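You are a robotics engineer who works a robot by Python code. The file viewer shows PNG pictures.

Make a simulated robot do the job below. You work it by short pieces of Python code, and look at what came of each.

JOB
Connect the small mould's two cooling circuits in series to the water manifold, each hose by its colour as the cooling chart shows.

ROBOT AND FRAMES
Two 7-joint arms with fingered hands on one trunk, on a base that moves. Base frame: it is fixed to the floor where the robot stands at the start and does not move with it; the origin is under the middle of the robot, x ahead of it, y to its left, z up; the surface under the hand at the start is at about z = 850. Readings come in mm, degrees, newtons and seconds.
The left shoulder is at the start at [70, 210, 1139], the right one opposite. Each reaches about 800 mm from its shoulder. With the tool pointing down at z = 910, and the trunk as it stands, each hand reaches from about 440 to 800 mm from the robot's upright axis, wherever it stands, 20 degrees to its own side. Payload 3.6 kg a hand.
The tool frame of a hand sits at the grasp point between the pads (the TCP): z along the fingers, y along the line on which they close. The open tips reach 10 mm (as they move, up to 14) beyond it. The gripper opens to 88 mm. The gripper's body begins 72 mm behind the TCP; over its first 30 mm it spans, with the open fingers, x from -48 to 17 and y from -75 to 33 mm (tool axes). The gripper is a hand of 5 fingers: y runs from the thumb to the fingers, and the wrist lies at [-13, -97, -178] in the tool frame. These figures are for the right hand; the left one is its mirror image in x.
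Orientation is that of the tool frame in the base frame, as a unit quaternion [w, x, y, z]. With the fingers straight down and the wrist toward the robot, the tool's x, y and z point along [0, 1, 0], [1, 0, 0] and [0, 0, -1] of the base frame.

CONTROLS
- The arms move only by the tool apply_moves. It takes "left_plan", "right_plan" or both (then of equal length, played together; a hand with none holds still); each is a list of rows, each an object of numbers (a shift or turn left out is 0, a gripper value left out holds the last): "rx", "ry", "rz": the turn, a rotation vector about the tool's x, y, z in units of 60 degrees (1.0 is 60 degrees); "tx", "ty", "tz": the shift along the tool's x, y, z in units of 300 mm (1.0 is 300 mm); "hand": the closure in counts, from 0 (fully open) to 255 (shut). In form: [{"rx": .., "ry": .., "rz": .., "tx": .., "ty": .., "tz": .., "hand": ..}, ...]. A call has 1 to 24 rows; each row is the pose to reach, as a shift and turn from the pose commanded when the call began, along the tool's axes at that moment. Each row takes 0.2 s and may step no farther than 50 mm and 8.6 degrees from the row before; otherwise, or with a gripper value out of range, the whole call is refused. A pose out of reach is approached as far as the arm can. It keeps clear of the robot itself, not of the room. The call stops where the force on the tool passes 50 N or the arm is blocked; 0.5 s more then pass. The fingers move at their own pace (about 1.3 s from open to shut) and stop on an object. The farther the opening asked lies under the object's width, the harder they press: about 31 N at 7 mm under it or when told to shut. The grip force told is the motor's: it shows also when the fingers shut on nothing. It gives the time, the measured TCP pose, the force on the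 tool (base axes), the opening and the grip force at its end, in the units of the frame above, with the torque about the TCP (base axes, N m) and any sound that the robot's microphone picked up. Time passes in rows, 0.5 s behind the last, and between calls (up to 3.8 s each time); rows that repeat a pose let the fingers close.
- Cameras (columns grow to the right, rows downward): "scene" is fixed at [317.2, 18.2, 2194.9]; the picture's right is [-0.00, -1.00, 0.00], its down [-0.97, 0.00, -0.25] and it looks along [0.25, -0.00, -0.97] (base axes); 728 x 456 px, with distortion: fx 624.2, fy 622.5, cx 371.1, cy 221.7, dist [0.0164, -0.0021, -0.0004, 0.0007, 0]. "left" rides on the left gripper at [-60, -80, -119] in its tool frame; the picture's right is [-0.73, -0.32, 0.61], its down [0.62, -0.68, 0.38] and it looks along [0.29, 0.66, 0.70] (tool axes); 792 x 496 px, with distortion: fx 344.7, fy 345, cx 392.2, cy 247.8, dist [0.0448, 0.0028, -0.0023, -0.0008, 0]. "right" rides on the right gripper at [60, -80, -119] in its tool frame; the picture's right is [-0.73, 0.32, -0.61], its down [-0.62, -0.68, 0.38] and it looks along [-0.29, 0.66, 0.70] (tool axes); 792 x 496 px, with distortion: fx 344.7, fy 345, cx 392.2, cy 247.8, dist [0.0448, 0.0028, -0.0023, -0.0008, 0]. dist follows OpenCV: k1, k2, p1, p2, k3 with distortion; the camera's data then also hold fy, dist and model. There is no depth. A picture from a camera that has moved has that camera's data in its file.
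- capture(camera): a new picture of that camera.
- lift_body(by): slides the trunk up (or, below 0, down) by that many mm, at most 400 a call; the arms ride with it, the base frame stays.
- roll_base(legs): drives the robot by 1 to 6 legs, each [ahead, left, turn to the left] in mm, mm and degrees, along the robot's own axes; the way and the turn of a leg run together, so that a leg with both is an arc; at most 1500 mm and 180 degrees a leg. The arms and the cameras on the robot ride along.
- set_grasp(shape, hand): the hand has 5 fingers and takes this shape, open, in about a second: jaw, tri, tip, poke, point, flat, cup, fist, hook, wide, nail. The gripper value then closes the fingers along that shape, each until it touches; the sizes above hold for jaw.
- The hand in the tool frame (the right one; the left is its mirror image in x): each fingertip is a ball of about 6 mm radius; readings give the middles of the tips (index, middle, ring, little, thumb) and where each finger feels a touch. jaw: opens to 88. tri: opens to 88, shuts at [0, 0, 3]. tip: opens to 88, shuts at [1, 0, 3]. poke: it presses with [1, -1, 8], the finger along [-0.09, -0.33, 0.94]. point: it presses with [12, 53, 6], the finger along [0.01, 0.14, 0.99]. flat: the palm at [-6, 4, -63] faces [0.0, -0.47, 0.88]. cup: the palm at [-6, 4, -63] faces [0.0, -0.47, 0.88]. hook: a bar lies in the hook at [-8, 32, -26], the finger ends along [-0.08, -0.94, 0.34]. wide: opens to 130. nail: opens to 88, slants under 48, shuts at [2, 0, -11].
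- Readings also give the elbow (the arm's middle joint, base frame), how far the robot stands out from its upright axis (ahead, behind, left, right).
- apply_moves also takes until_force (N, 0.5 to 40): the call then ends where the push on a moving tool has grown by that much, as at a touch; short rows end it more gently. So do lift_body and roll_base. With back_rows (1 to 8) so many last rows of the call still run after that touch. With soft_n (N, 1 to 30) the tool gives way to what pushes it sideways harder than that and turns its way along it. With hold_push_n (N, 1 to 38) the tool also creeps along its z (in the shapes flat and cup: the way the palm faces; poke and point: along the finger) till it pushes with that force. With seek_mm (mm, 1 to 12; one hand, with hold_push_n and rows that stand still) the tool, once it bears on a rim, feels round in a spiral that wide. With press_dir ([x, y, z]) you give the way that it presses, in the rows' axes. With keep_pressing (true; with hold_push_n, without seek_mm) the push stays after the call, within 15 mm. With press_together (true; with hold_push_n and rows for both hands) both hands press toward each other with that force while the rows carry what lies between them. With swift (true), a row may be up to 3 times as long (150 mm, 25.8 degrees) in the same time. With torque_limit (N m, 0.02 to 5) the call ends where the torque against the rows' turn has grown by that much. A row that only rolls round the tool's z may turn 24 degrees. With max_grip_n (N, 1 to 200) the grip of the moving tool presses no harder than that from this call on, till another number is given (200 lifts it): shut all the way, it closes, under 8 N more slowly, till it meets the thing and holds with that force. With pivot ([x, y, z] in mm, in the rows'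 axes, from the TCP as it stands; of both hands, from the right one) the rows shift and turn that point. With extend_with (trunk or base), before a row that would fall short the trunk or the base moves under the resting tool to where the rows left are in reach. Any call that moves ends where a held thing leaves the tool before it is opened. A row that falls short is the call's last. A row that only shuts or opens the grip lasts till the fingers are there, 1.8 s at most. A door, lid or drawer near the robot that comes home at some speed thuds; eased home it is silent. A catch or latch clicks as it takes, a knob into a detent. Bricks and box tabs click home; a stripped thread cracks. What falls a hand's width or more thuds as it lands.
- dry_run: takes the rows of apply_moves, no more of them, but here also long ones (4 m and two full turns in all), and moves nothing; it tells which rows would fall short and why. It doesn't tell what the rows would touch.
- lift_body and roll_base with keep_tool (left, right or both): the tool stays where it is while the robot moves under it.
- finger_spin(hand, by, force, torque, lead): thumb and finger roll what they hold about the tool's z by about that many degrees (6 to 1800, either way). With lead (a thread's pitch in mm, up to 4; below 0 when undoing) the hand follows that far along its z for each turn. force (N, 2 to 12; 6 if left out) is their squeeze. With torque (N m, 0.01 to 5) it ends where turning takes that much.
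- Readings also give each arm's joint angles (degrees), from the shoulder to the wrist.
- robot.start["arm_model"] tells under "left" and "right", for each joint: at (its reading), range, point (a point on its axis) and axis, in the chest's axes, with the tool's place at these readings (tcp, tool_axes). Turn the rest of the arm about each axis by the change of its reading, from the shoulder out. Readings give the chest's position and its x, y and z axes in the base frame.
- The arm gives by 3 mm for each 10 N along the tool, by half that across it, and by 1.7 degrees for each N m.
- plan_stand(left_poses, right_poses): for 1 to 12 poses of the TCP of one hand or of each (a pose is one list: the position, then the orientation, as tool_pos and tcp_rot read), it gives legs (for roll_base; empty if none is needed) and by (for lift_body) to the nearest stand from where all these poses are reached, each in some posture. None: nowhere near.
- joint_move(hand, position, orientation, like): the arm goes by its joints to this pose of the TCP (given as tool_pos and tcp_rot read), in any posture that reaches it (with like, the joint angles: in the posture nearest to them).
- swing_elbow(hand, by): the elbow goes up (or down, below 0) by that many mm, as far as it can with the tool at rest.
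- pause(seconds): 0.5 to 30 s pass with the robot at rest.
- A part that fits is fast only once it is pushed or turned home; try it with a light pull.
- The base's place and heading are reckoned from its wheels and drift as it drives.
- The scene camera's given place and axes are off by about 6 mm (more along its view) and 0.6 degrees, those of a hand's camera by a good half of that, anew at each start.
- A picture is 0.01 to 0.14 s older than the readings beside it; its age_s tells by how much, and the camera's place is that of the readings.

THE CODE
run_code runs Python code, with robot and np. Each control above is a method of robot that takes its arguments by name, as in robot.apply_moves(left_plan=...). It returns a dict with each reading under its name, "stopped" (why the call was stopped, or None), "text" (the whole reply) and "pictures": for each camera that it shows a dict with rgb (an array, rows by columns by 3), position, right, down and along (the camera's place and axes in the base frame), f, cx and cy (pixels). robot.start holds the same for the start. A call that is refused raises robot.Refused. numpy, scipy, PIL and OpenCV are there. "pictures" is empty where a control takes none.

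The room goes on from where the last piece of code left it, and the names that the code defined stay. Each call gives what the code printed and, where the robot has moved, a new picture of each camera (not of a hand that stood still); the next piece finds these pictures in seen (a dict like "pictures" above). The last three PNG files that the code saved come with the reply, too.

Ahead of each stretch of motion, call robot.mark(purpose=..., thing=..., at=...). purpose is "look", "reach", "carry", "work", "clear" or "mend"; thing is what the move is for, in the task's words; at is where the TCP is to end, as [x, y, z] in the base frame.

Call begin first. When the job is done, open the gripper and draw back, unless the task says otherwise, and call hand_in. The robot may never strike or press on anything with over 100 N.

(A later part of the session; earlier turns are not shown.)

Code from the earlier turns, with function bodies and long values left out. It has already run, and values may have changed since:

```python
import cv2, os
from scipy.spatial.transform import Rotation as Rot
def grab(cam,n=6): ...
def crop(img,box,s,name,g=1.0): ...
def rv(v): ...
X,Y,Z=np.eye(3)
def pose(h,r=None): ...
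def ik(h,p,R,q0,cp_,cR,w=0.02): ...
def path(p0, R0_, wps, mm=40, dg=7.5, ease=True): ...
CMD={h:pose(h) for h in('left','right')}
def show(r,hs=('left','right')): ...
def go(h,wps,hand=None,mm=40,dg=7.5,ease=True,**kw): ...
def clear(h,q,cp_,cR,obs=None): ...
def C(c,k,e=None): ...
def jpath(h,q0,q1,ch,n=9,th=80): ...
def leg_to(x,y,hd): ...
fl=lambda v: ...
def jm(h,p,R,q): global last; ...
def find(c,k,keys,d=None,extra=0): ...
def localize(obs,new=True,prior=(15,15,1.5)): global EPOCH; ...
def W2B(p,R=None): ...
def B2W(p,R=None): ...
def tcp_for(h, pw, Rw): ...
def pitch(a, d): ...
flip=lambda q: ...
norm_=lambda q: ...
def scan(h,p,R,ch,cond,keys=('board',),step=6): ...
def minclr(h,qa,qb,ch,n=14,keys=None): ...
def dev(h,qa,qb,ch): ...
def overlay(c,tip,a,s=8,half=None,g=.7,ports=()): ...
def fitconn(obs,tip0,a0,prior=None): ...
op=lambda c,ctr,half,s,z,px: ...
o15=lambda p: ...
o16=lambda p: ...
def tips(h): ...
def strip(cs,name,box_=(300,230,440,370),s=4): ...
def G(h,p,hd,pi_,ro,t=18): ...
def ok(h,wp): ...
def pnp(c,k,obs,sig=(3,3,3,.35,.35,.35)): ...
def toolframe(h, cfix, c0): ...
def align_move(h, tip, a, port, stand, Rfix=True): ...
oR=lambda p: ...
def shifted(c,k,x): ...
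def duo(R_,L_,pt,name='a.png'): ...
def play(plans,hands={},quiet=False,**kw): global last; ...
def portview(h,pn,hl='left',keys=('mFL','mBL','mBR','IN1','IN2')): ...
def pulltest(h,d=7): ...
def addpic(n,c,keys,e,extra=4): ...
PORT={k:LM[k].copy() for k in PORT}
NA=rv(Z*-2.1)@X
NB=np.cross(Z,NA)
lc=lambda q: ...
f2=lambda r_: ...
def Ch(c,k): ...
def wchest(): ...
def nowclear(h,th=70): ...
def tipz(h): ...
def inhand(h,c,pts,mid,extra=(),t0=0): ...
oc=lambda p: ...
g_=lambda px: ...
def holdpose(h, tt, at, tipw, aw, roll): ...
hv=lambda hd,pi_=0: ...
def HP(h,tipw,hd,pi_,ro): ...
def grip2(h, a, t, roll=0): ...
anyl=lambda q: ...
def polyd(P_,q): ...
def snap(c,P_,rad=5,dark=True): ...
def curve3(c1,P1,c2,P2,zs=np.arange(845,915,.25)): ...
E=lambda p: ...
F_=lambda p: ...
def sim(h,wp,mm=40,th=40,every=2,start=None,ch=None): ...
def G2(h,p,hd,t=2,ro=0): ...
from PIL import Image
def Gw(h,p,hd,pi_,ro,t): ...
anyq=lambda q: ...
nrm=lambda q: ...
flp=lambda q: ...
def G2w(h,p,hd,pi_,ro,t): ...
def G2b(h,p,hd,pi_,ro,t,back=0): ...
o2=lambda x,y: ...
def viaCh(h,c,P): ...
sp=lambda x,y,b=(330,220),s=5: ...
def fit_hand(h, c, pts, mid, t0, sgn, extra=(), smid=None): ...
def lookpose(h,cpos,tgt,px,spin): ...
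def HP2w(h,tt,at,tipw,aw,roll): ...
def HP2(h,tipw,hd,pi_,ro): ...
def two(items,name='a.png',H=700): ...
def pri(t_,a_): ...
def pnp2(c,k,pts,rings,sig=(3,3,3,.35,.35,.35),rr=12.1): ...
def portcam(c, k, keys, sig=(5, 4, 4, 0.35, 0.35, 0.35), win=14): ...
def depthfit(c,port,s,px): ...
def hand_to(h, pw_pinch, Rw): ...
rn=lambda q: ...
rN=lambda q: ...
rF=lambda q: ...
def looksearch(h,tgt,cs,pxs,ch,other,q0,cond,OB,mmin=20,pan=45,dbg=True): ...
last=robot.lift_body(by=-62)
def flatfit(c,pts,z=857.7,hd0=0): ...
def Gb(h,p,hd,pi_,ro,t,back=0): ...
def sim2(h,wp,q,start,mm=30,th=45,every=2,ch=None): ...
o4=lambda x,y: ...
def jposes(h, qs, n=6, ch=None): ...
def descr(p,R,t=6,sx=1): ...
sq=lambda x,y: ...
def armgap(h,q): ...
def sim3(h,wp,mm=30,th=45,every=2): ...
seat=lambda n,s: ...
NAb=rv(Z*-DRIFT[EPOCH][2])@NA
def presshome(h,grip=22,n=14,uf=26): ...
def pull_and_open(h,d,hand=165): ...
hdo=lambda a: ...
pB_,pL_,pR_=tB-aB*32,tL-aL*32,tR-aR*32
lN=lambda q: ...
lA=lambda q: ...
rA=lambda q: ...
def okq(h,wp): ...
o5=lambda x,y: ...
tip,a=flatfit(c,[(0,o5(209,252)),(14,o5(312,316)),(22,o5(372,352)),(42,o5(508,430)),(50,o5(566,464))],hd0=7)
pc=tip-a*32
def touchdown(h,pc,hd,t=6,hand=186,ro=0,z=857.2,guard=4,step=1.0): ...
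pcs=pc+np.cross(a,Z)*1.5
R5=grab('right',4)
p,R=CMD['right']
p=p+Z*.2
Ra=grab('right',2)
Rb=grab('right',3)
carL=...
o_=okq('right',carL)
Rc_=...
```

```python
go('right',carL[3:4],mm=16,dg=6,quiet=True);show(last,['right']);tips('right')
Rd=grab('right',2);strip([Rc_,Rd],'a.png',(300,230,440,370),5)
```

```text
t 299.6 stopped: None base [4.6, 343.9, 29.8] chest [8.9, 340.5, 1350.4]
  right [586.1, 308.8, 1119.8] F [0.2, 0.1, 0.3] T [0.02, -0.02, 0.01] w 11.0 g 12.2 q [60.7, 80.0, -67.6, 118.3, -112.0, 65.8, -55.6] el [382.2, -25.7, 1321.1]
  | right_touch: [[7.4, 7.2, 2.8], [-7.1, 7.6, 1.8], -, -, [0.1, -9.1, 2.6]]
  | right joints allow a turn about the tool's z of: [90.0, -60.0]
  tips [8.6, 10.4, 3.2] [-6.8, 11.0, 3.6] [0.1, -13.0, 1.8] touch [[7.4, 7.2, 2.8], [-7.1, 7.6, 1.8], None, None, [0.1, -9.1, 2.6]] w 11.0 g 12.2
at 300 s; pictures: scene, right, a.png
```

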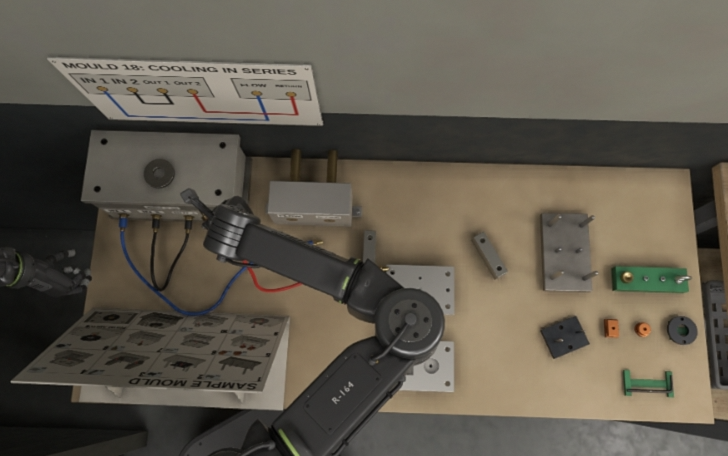

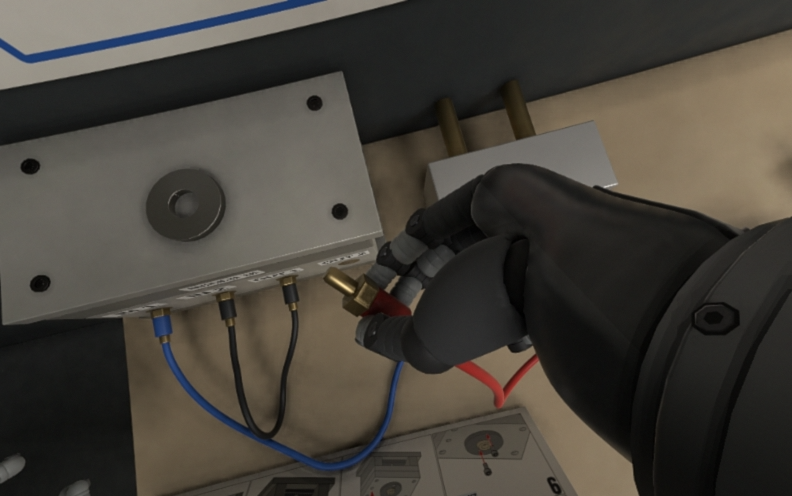

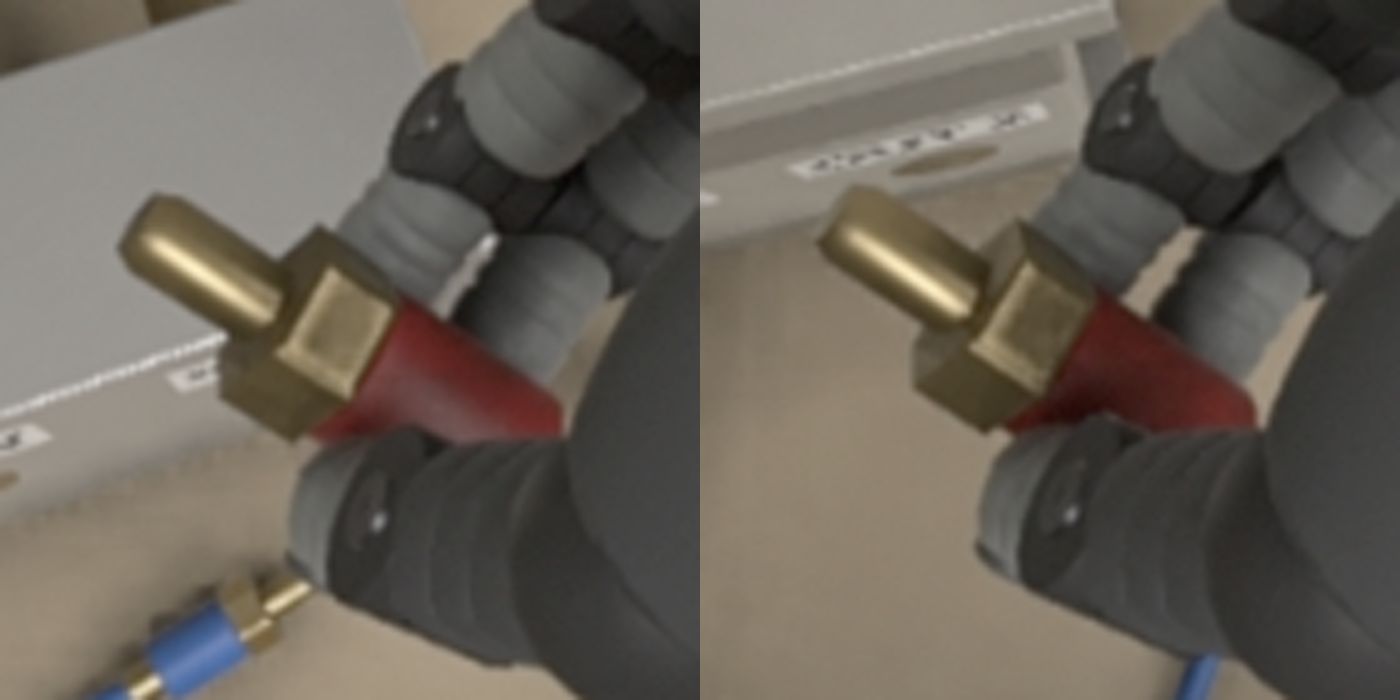

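```python
w=Gb('right',(560,415,1095),30,14,42,6)
o_=okq('right',[w]+carL[5:]);print(o_)
if o_[0]:
    go('right',[w],mm=16,dg=6,quiet=True);show(last,['right']);tips('right')
    L=grab('left',2);S=grab('scene',4);crop(S['rgb'],(220,200,420,330),5,'s.png',.7);Image.fromarray(cv2.resize((255*(L['rgb']/255.)**.7).astype(np.uint8),None,fx=1.5,fy=1.5,interpolation=cv2.INTER_CUBIC)).save('l.png')
```

```text
(True, 'every row is in reach')
t 302.0 stopped: None base [4.6, 343.9, 29.8] chest [7.8, 342.3, 1349.3]
  right [559.0, 424.1, 1095.0] F [0.2, 0.7, -0.8] T [0.0, -0.02, -0.02] w 11.0 g 11.7 q [70.3, 59.7, -78.9, 112.6, -113.8, 72.9, -33.4] el [443.4, 62.1, 1293.1]
  | right_touch: [[8.2, 7.2, 3.0], [-7.2, 6.7, 2.5], -, -, [0.2, -9.6, 2.7]]
  | right joints allow a turn about the tool's z of: [250.0, -210.0]
  tips [8.6, 10.4, 3.2] [-6.8, 11.0, 3.6] [0.1, -13.0, 1.8] touch [[8.2, 7.2, 3.0], [-7.2, 6.7, 2.5], None, None, [0.2, -9.6, 2.7]] w 11.0 g 11.7
at 302 s; pictures: scene, right, s.png, l.png
```

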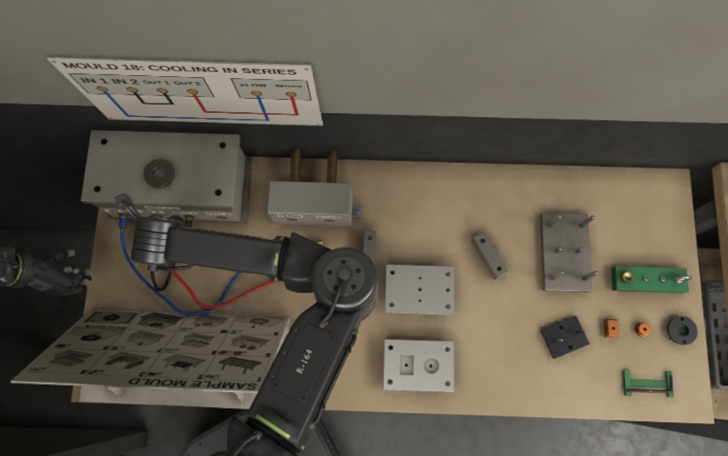

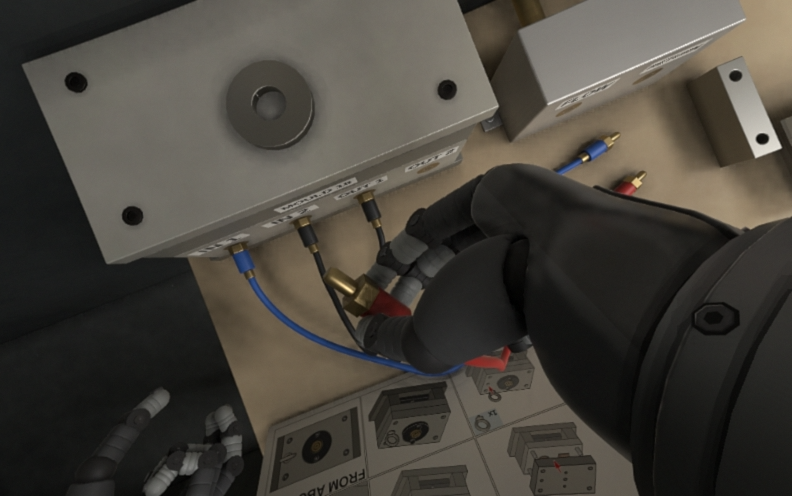

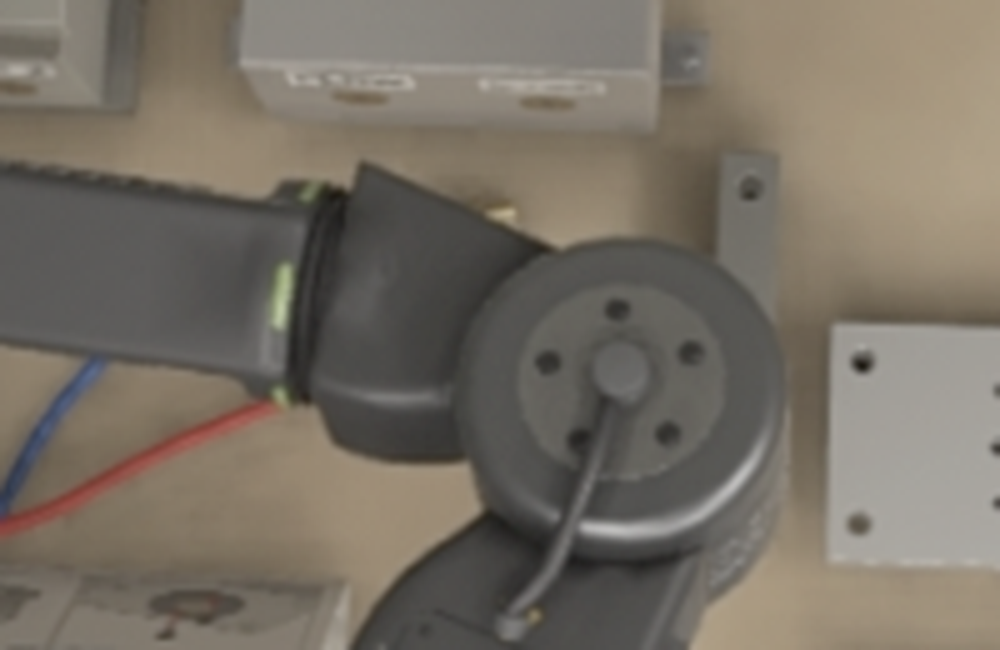

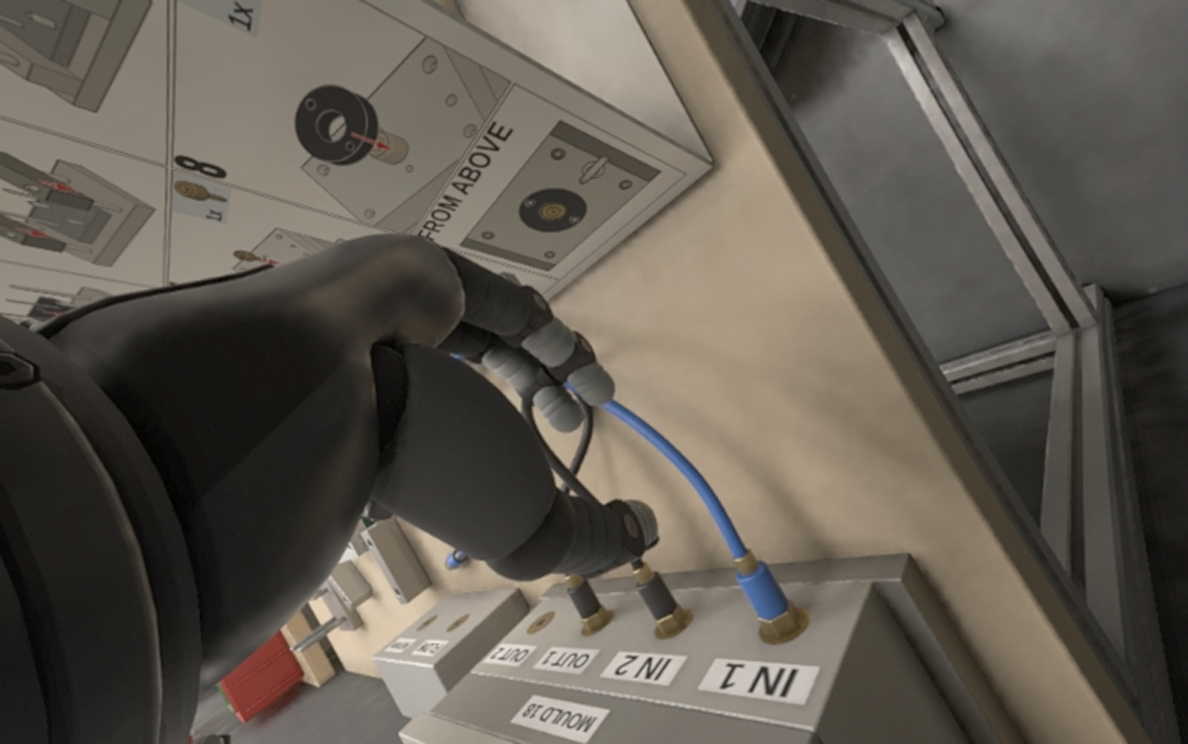

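```python
def nearlook(h,cpos,tgt,px,Rnear):
    best=min(((Rot.from_matrix(lookpose(h,np.array(cpos,float),tgt,px,s)[1].T@Rnear).magnitude(),s) for s in range(0,360,2)));return lookpose(h,np.array(cpos,float),tgt,px,best[1])
ch=wchest();ql=np.array(last['left_joint angles'])
for cp_,px in[((520,620,1080),(480,425)),((510,640,1070),(480,425)),((530,600,1100),(480,425))]:
    v=nearlook('left',cp_,PORT['OUT2']-NA*15,px,B2W(*pose('left'))[1]);q,e=ik('left',*v,ql,*ch);print(cp_,v[0],q.round(0),round(e),{k:x for k,x in clear('left',q,*ch).items() if x[0]<80},okq('left',[W2B(*v)]))
```

```text
(520, 620, 1080) [517.1 487.6 998.7] [  80.   -4. -115.   45.  -40.   65.    4.] 0 {'board': (70, 'hand'), 'panel': (74, 'upper')} (True, 'every row is in reach')
(510, 640, 1070) [509.3 503.8 995.1] [  79.    1. -114.   49.  -39.   63.    1.] 0 {'board': (60, 'hand'), 'panel': (54, 'upper')} (True, 'every row is in reach')
(530, 600, 1100) [ 523.6  474.2 1008.9] [  82.   -9. -117.   42.  -41.   67.    8.] 0 {} (True, 'every row is in reach')
at 302 s; pictures: scene
```

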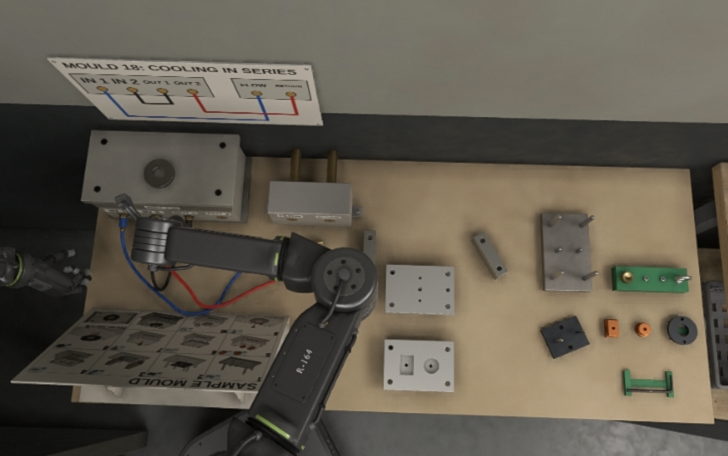

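```python
at_=np.array([np.cos(np.radians(4)),0.0,np.sin(np.radians(4))]);tt_=np.array([0,-.8,2.8])+at_*29.5
wp=[HP('right',(605,345,985),5,3,42),HP('right',PORT['OUT2']-NA*40,-2.1,0,42)]
v=W2B(*nearlook('left',(520,620,1080),PORT['OUT2']-NA*15,(480,425),B2W(*pose('left'))[1]))
pr_=path(*CMD['right'],wp,mm=16,dg=5);pl_=path(*CMD['left'],[v],mm=16,dg=5);pl_=[CMD['left']]*(len(pr_)-len(pl_))+pl_;print(len(pr_),len(pl_))
print([round(np.linalg.norm(a_[0]-b_[0])) for a_,b_ in zip(pr_,pl_)])
if okq('right',wp+[HP('right',PORT['OUT2']+NA*14,-2.1,0,42)])[0]:
    play({'right':pr_,'left':pl_},quiet=True);show(last);tips('right');nowclear('right',50);nowclear('left',60)
    Rf=grab('right',12);L=grab('left',8)
```

```text
15 15
[215, 217, 219, 223, 227, 233, 240, 240, 234, 222, 211, 203, 197, 194, 193]
t 306.4 stopped: None base [4.6, 343.9, 29.8] chest [10.0, 341.1, 1348.5]
  left [514.2, 501.2, 998.3] F [0.5, 1.8, -0.4] T [-0.02, -0.01, 0.01] w 33.7 g 0.1 q [79.1, -1.4, -110.3, 48.6, -45.6, 64.9, 6.3] el [237.7, 676.2, 1282.1]
  right [582.1, 347.5, 900.0] F [1.3, 0.8, 0.8] T [0.0, 0.01, -0.01] w 10.5 g 12.1 q [53.5, 54.8, -85.0, 88.7, -113.5, 59.4, -17.4] el [428.6, 71.5, 1230.8]
  | right_touch: [[8.0, 7.4, 2.9], [-7.3, 7.8, 2.2], -, -, [0.1, -9.4, 3.0]]
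  | left joints allow a turn about the tool's z of: [140.0, -210.0]
  | right joints allow a turn about the tool's z of: [240.0, -50.0]
  tips [8.6, 10.4, 3.2] [-6.8, 11.0, 3.6] [0.1, -12.0, 2.8] touch [[8.0, 7.4, 2.9], [-7.3, 7.8, 2.2], None, None, [0.1, -9.4, 3.0]] w 10.5 g 12.1
  clearance {'mould': (28, 'cam'), 'table': (40, 'hand')}
  clearance {}
at 306 s; pictures: scene, right, left
```

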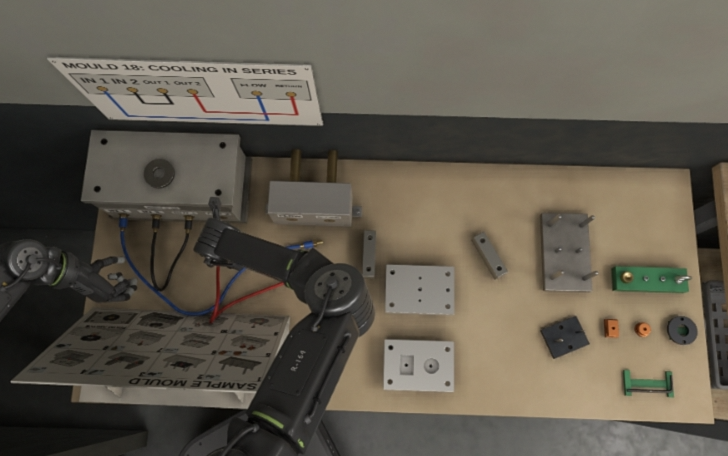

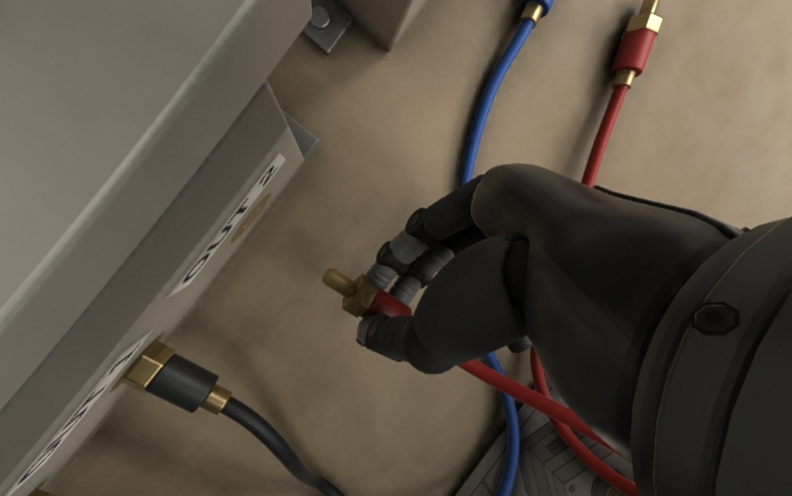

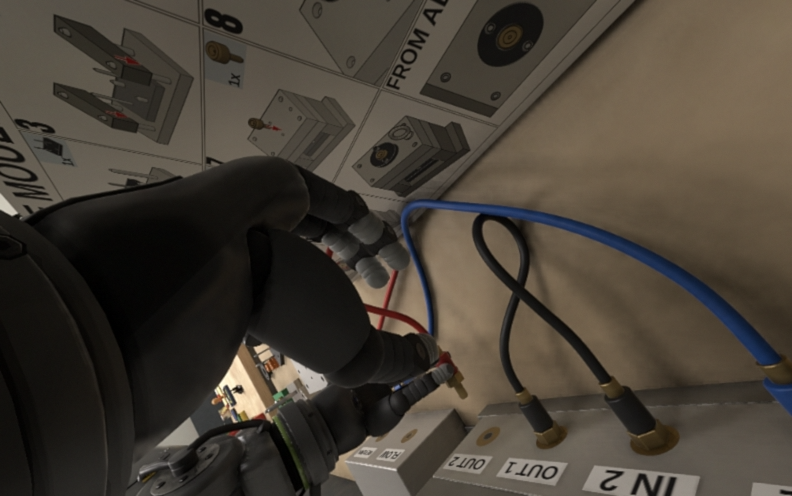

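```python
l_,r_=two([(L,(420,335,530,455),.6),(Rf,(305,245,405,335),.45)],H=700)
k1,k2,k3=two([(Rf,(215,180,290,255),.5),(Rf,(110,325,245,425),.5),(L,(515,400,700,475),.6)],H=360,name='b.png')
```

```text
at 306 s; pictures: a.png, b.png
```

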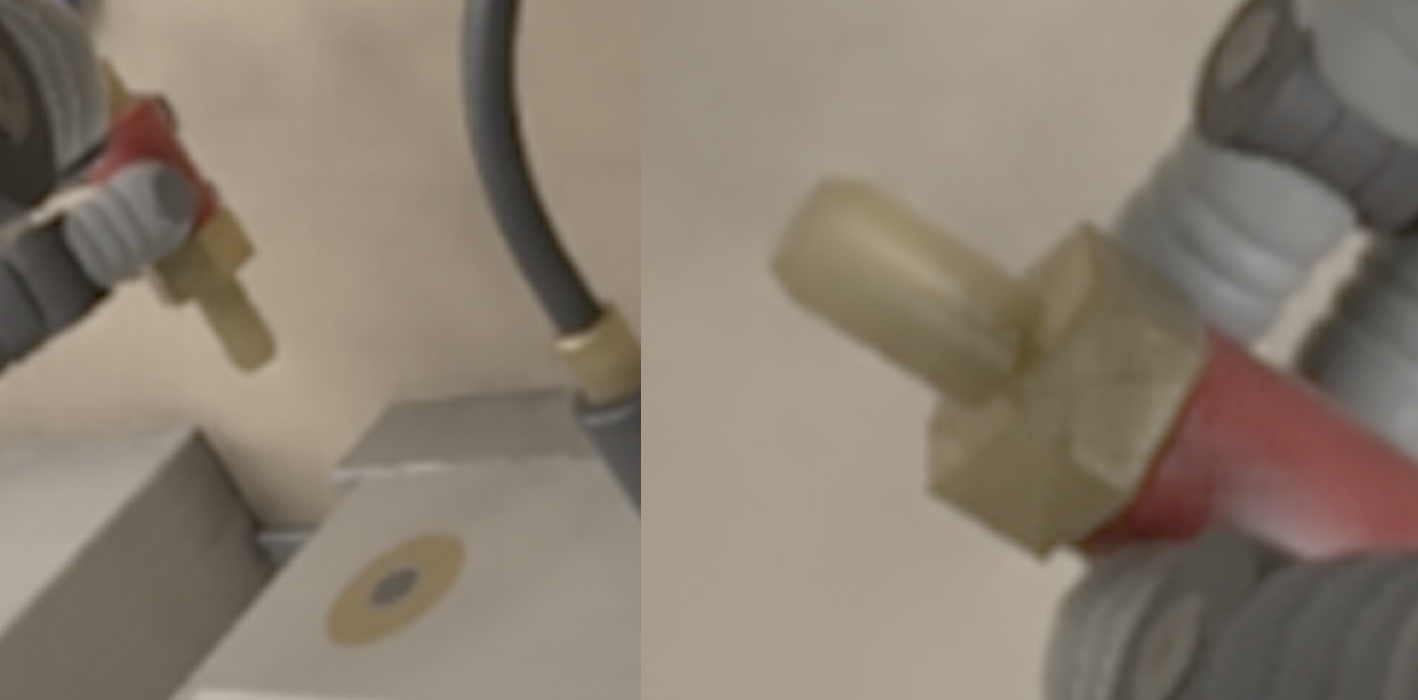

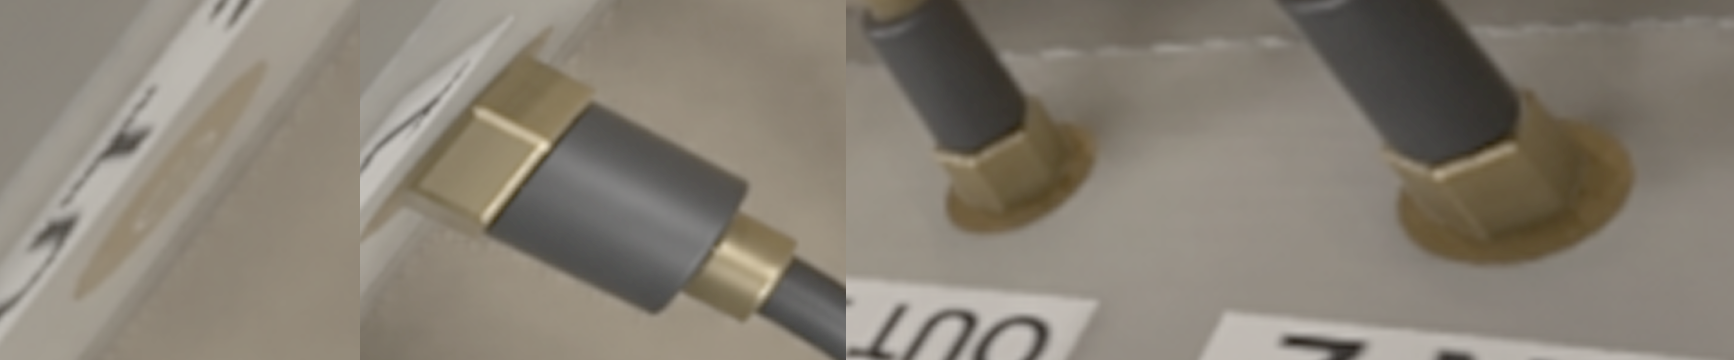

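```python
cR=pnp2(Rf,'R',[('OUT2',k1(172,180)),('OUT2',k1(172,180)),('OUT1',k2(458,134)),(seat('OUT1',22),k2(542,166)),(seat('OUT1',42),k2(702,248))],[],sig=(5,5,4,.35,.35,.35))
cL=pnp2(L,'L',[('OUT2',l_(395,587)),('OUT2',l_(395,587)),('OUT1',k3(1021,177)),('IN2',k3(1516,188)),('FLOW',np.array([408.,436.]))],[],sig=(6,6,5,.35,.35,.35))
HT={'right':toolframe('right',cR,Ch(Rf,'R'))};m=HT['right'][0]+HT['right'][1]@np.array([0,-.8,2.8])
obs=[(cR,0,r_(799,217),.3),(cR,14,r_(1008,357),.6),(cR,22,r_(1140,440),.6),(cL,0,l_(259,361),.4),(cL,7,l_(238,323),.4),(cL,18,l_(203,257),.4),(cL,42,l_(128,128),.8)]
tip,a=fitconn(obs,PORT['OUT2']-NA*40,NA,lambda t_,a_:((m-t_)-a_*((m-t_)@a_))/3);d=tip-PORT['OUT2'];print('along',d@NA,'left',d@NB,'up',d[2])
print('in tool',HT['right'][1].T@(tip-HT['right'][0]),(HT['right'][1].T@a).round(3).tolist())
Image.fromarray(np.hstack([overlay(cL,tip,a,g=.6),overlay(cR,tip,a,g=.45)])).save('b.png')
tg=align_move('right',tip,a,PORT['OUT2'],3.5)
if np.linalg.norm(d+NA*40)<10 and a@NA>.985 and okq('right',[tg,(tg[0]+NAb*22,tg[1])])[0]:
    go('right',[tg],mm=9,dg=3,quiet=True);show(last,['right']);tips('right');nowclear('right',40)
    Rf=grab('right',6);L=grab('left',8)
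    l_,r_=two([(L,(435,370,520,455),.6),(Rf,(285,215,405,335),.45)],H=700)
```

```text
R shift [3.31, -1.28, 0.63, -0.05, 0.31, -0.42] res [-0.1  0.1 -0.1  0.1  1.1 -5.8 -7.  -0.1  0.5  4.1]
L shift [2.74, 1.44, -0.02, 0.15, -0.03, -0.22] res [-0.1  0.9 -0.1  0.9  0.3 -0.5 -0.1 -0.1 -0.  -1.5]
tip [615.  337.5 898.1] heading -1.8 pitch 2.2 res [ 0.6  0.3 -0.8 -0.2 -5.2 -1.7  0.5  0.4 -1.3 -1.4 -3.1 -1.  -3.4 -2.5 -0.  -0.   0.7]
along -36.979732474998805 left 1.3003528589437823 up -0.6846497264870095
in tool [28.5 -0.4  5.7] [0.998, -0.036, 0.046]
t 307.9 stopped: None base [4.6, 343.9, 29.8] chest [10.2, 341.2, 1348.5]
  right [614.6, 345.0, 902.1] F [0.3, -0.7, 0.4] T [-0.07, 0.0, 0.0] w 9.9 g 12.0 q [55.2, 51.6, -83.2, 78.4, -106.5, 60.8, -26.7] el [433.6, 88.4, 1230.1]
  | right_touch: [[7.7, 6.9, 3.3], [-7.0, 7.8, 2.6], -, -, [0.1, -8.1, 2.9]]
  | right joints allow a turn about the tool's z of: [60.0, -60.0]
  tips [8.6, 10.4, 3.2] [-6.8, 11.0, 3.6] [0.1, -12.0, 2.8] touch [[7.7, 6.9, 3.3], [-7.0, 7.8, 2.6], None, None, [0.1, -8.1, 2.9]] w 9.9 g 12.0
  clearance {'mould': (21, 'hand')}
at 308 s; pictures: scene, right, b.png, a.png
```

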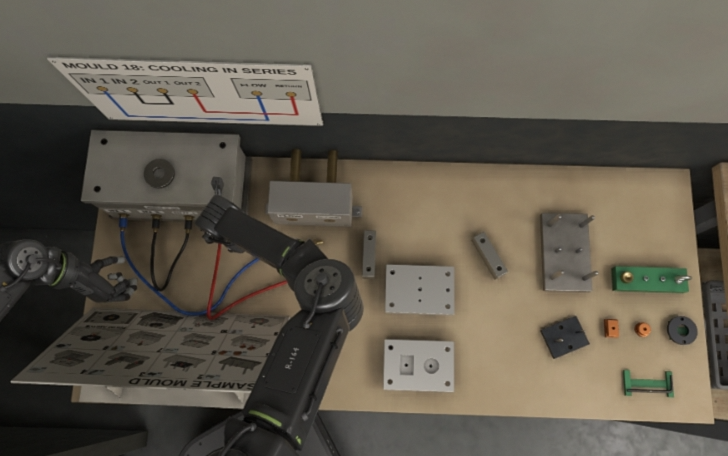

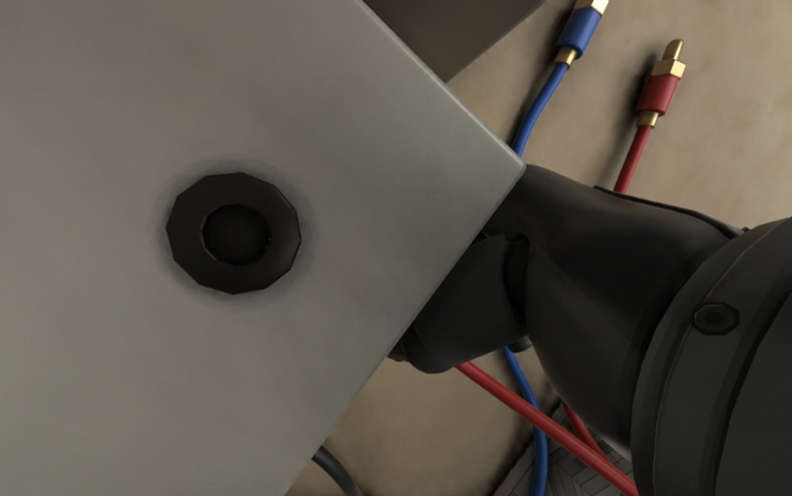

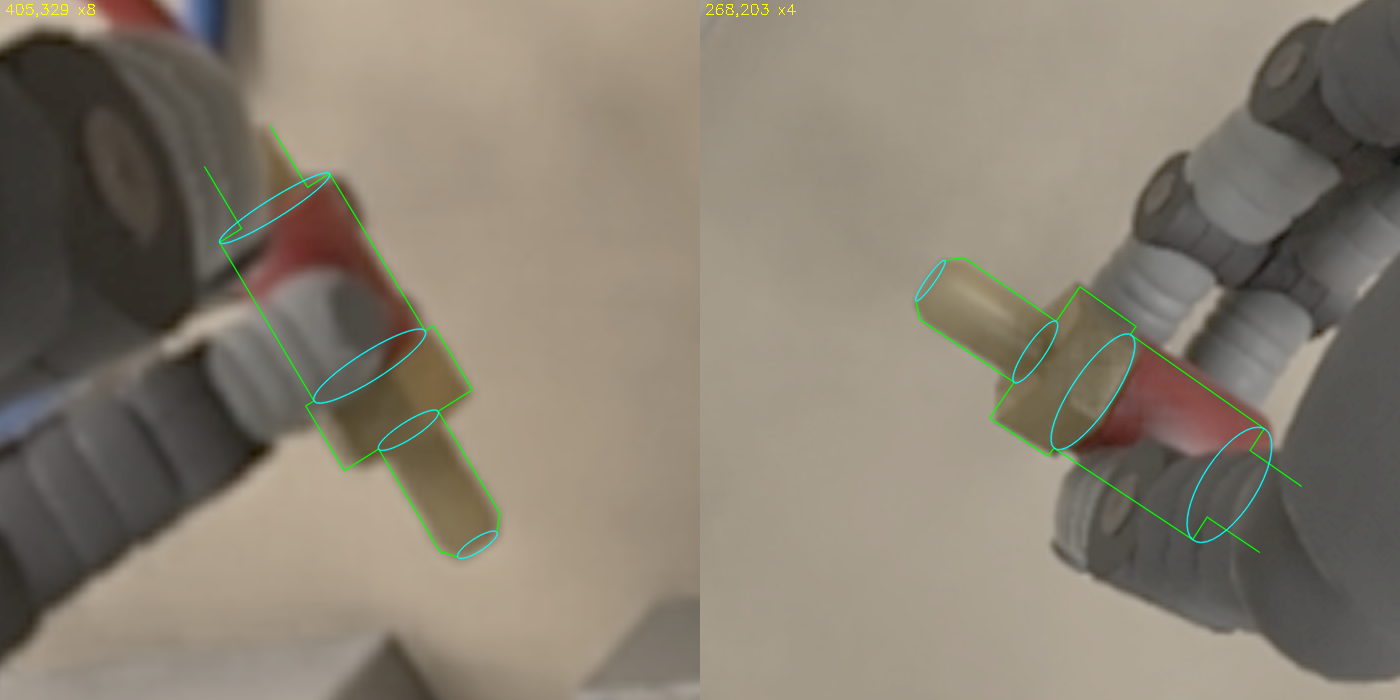

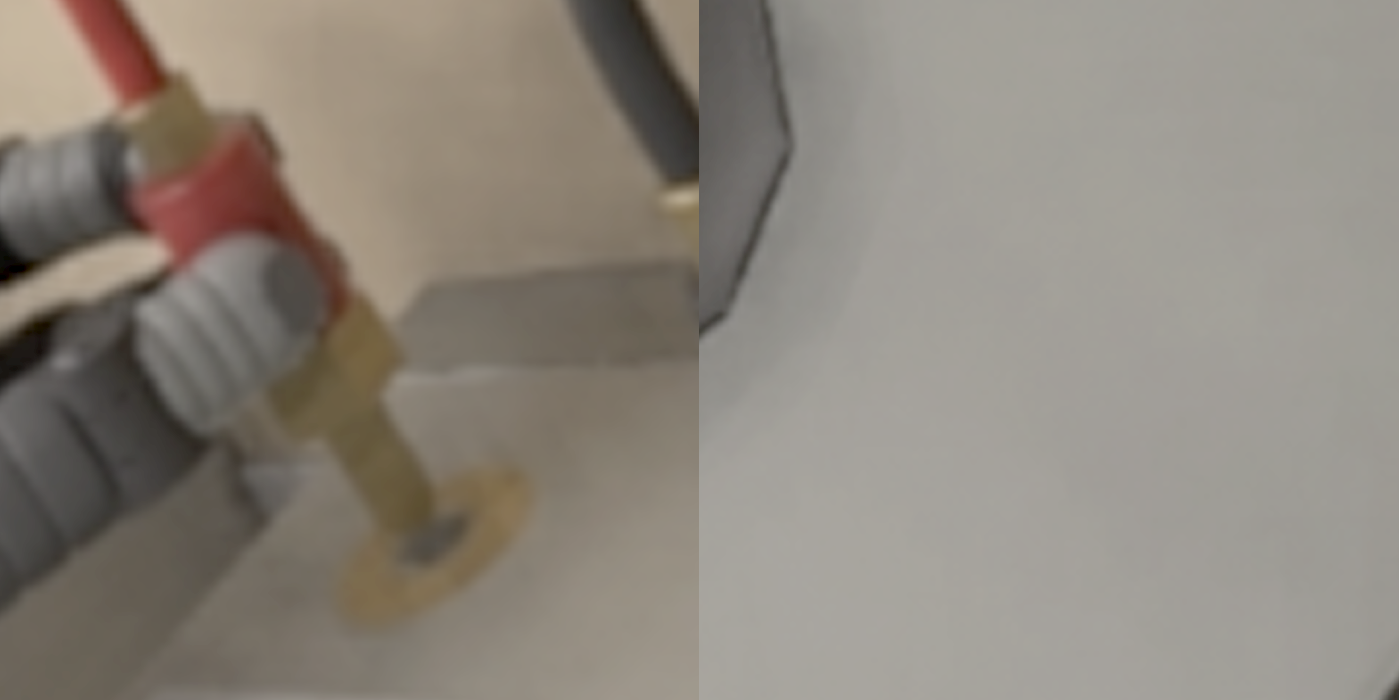

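```python
cL2=pnp2(L,'L',[('OUT2',l_(434,542)),('OUT2',l_(434,542)),('OUT1',k3(1021,177)),('IN2',k3(1516,188)),('FLOW',np.array([408.,436.]))],[],sig=(6,6,5,.35,.35,.35))
obs=[(cL2,0,l_(412,522),.4),(cL2,7,l_(382,465),.4),(cL2,18,l_(335,370),.4),(cL2,42,l_(196,165),.4),(cL2,50,l_(153,101),.4)]
tip,a=fitconn(obs,PORT['OUT2']-NA*3,NA,lambda t_,a_:np.array([(t_-PORT['OUT2'])@NB/.5,(a_@NB)/.03]));d=tip-PORT['OUT2'];print('along',d@NA,'left',d@NB,'up',d[2])
Image.fromarray(overlay(cL2,tip,a,ports=[PORT['OUT2']],g=.6)).save('b.png')
```

```text
L shift [2.91, 1.32, -0.05, 0.15, -0.03, -0.24] res [-0.1  0.6 -0.1  0.6  0.3 -0.3 -0.1 -0.1 -0.  -1. ]
tip [649.6 334.9 899. ] heading -2.8 pitch 0.3 res [ 2.4  0.7 -0.1 -0.6 -3.7 -0.5  0.4  0.5  1.  -0.1  0.  -0.4]
along -2.3374374789183907 left 0.0008475692747196533 up 0.18900440767163218
at 308 s; pictures: b.png
```

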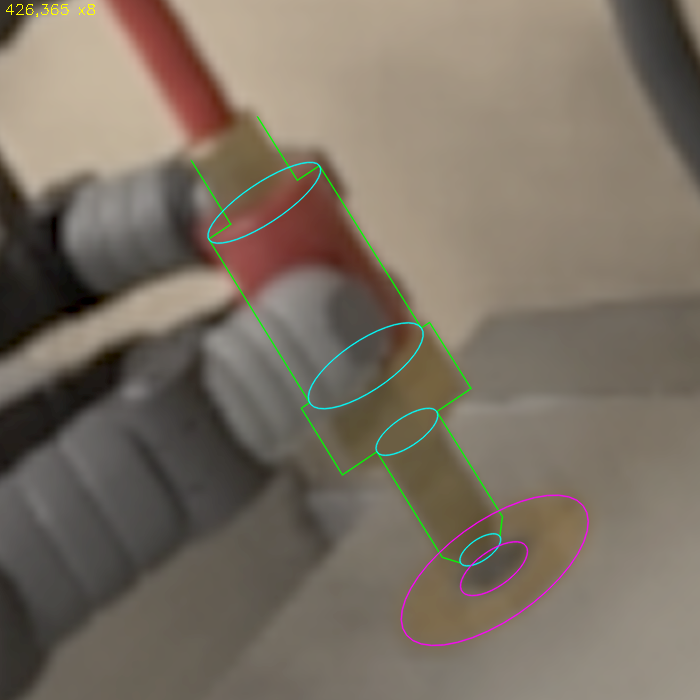

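```python
p,R=CMD['right'];p=p-Z*.5;pA=pose('right')[0]
robot.mark(purpose='work',thing='red hose coupling into OUT 2',at=fl(p+NAb*16))
play({'right':[(p+NAb*1.5*k,R) for k in range(1,11)]},quiet=True,until_force=6.5);show(last,['right']);tips('right');print('advanced',(pose('right')[0]-pA)@NAb)
L=grab('left',6);l_,=two([(L,(435,370,520,455),.6)],H=700)
```

```text
t 310.4 stopped: None base [4.6, 343.9, 29.8] chest [7.3, 341.1, 1347.2]
  right [628.9, 344.0, 899.7] F [-6.9, 0.1, -0.5] T [0.0, 0.01, 0.01] w 10.9 g 12.0 q [55.6, 49.9, -82.7, 73.8, -104.9, 60.9, -30.3] el [436.7, 97.9, 1225.7]
  | right_touch: [[6.2, 6.7, 3.5], [-6.5, 7.3, 2.7], -, -, [-1.5, -7.9, 3.1]]
  | right joints allow a turn about the tool's z of: [50.0, -60.0]
  tips [6.5, 10.0, 3.4] [-6.2, 11.6, 2.6] [-2.5, -11.8, 2.2] touch [[6.2, 6.7, 3.5], [-6.5, 7.3, 2.7], None, None, [-1.5, -7.9, 3.1]] w 10.9 g 12.0
advanced 14.322171719431845
at 310 s; pictures: scene, right, a.png
```

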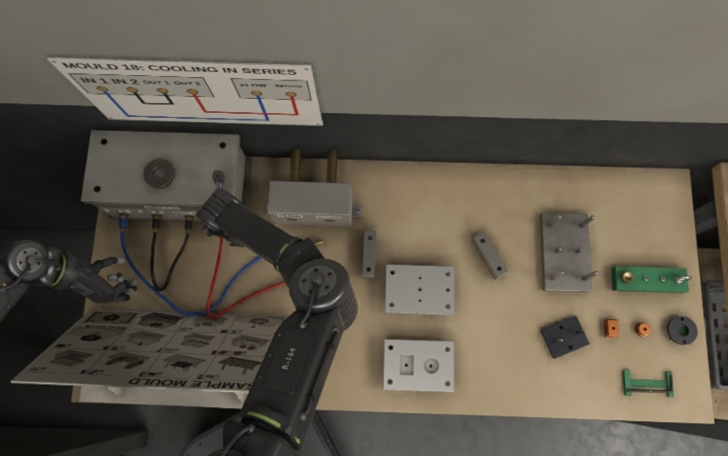

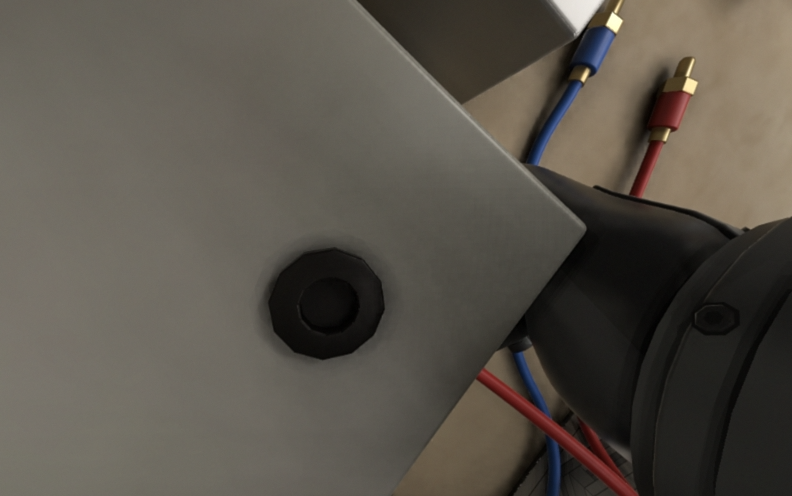

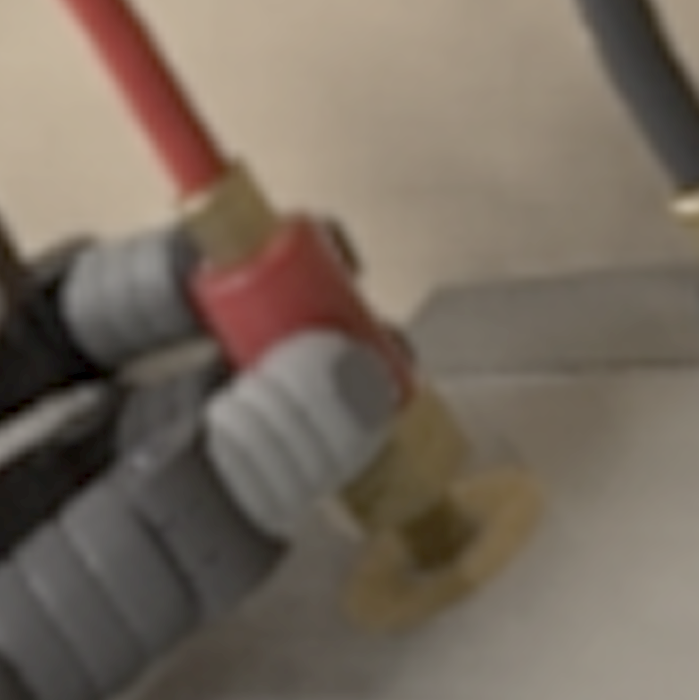

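```python
p,R=CMD['right'];p=p-NAb*2.5
play({'right':[(p,R)]*2},{'right':188},quiet=True);tips('right');print(pose('right')[0])
p2=p-NAb*10
play({'right':[(p-NAb*5,R),(p2,R)]},quiet=True);print(pose('right')[0])
Lb=grab('left',4);l_,=two([(Lb,(435,370,520,455),.6)],H=700)
```

```text
tips [6.6, 16.4, 3.6] [-7.0, 16.6, 2.6] [-1.3, -16.8, 1.5] touch None w 20.6 g 0.1
[627.8 345.4 902. ]
[616.8 344.5 900.3]
at 312 s; pictures: scene, right, a.png
```

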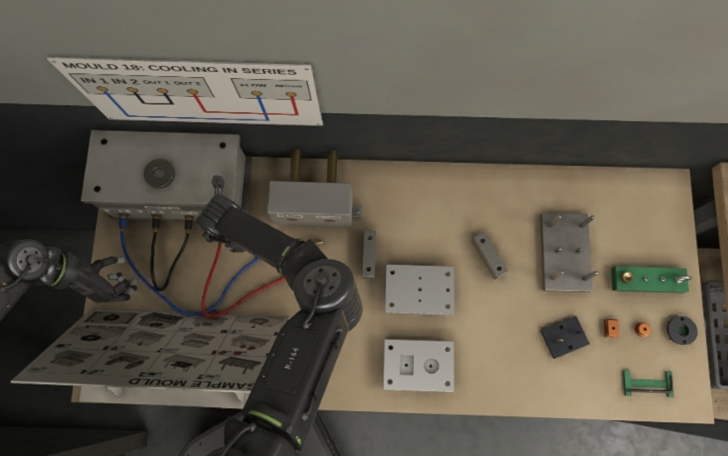

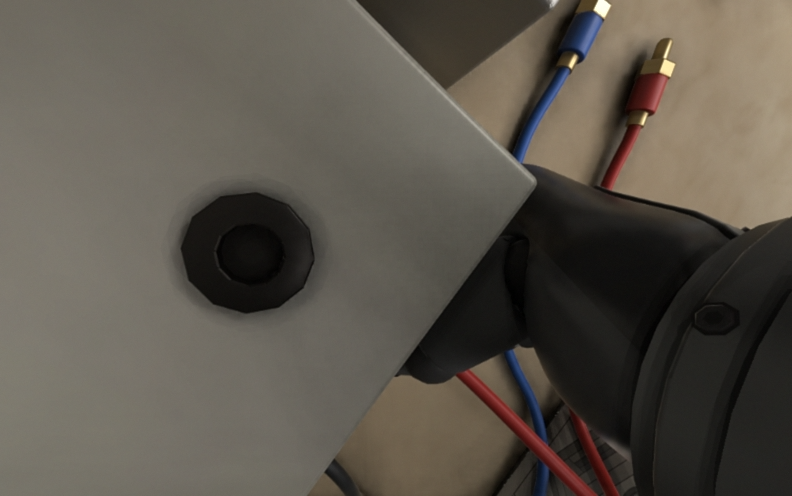

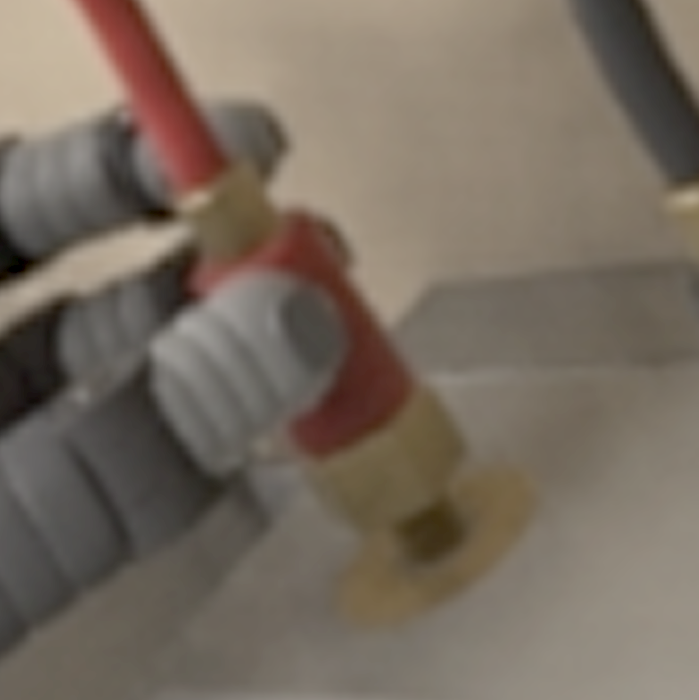

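```python
presshome('right')
L=grab('left',6);l_,=two([(L,(435,370,520,455),.6)],H=700)
```

```text
tips [7.7, 9.7, 4.1] [-5.8, 7.6, 3.3] [-0.4, -12.1, 1.8] touch [[5.7, 7.0, 3.3], [-5.3, 4.5, 2.7], None, None, [0.0, -7.7, 2.7]] w 7.5 g 15.4
[-2.5, -0.3, -0.3]
t 317.4 stopped: stopped in row 14 (right hand): the force on the tool changed by as much as was asked; the commanded pose now lies on the row's line, as far along as the tool got base [5.0, 344.0, 29.8] chest [6.5, 340.7, 1347.0]
  right [625.8, 342.7, 899.7] F [-3.5, -0.3, 5.7] T [0.04, 0.1, -0.09] w 1.8 g 22.0 q [55.5, 49.6, -82.4, 73.1, -103.6, 61.9, -31.3] el [437.5, 100.5, 1223.2]
  | right_touch: [[12.5, 5.3, 2.9], [-7.6, 4.2, 3.7], -, -, [-3.3, -9.6, 2.8]]
  | right joints allow a turn about the tool's z of: [50.0, -60.0]
  | heard: snap
  | stopped in row 14 (right hand): the force on the tool changed by as much as was asked; the commanded pose now lies on the row's line, as far along as the tool got
  tips [13.0, 7.7, 2.6] [-7.8, 5.9, 4.0] [-2.8, -12.5, 3.2] touch [[12.5, 5.3, 2.9], [-7.6, 4.2, 3.7], None, None, [-3.3, -9.6, 2.8]] w 1.8 g 22.0
advanced 10.864956102624976
at 317 s; pictures: scene, right, a.png
```

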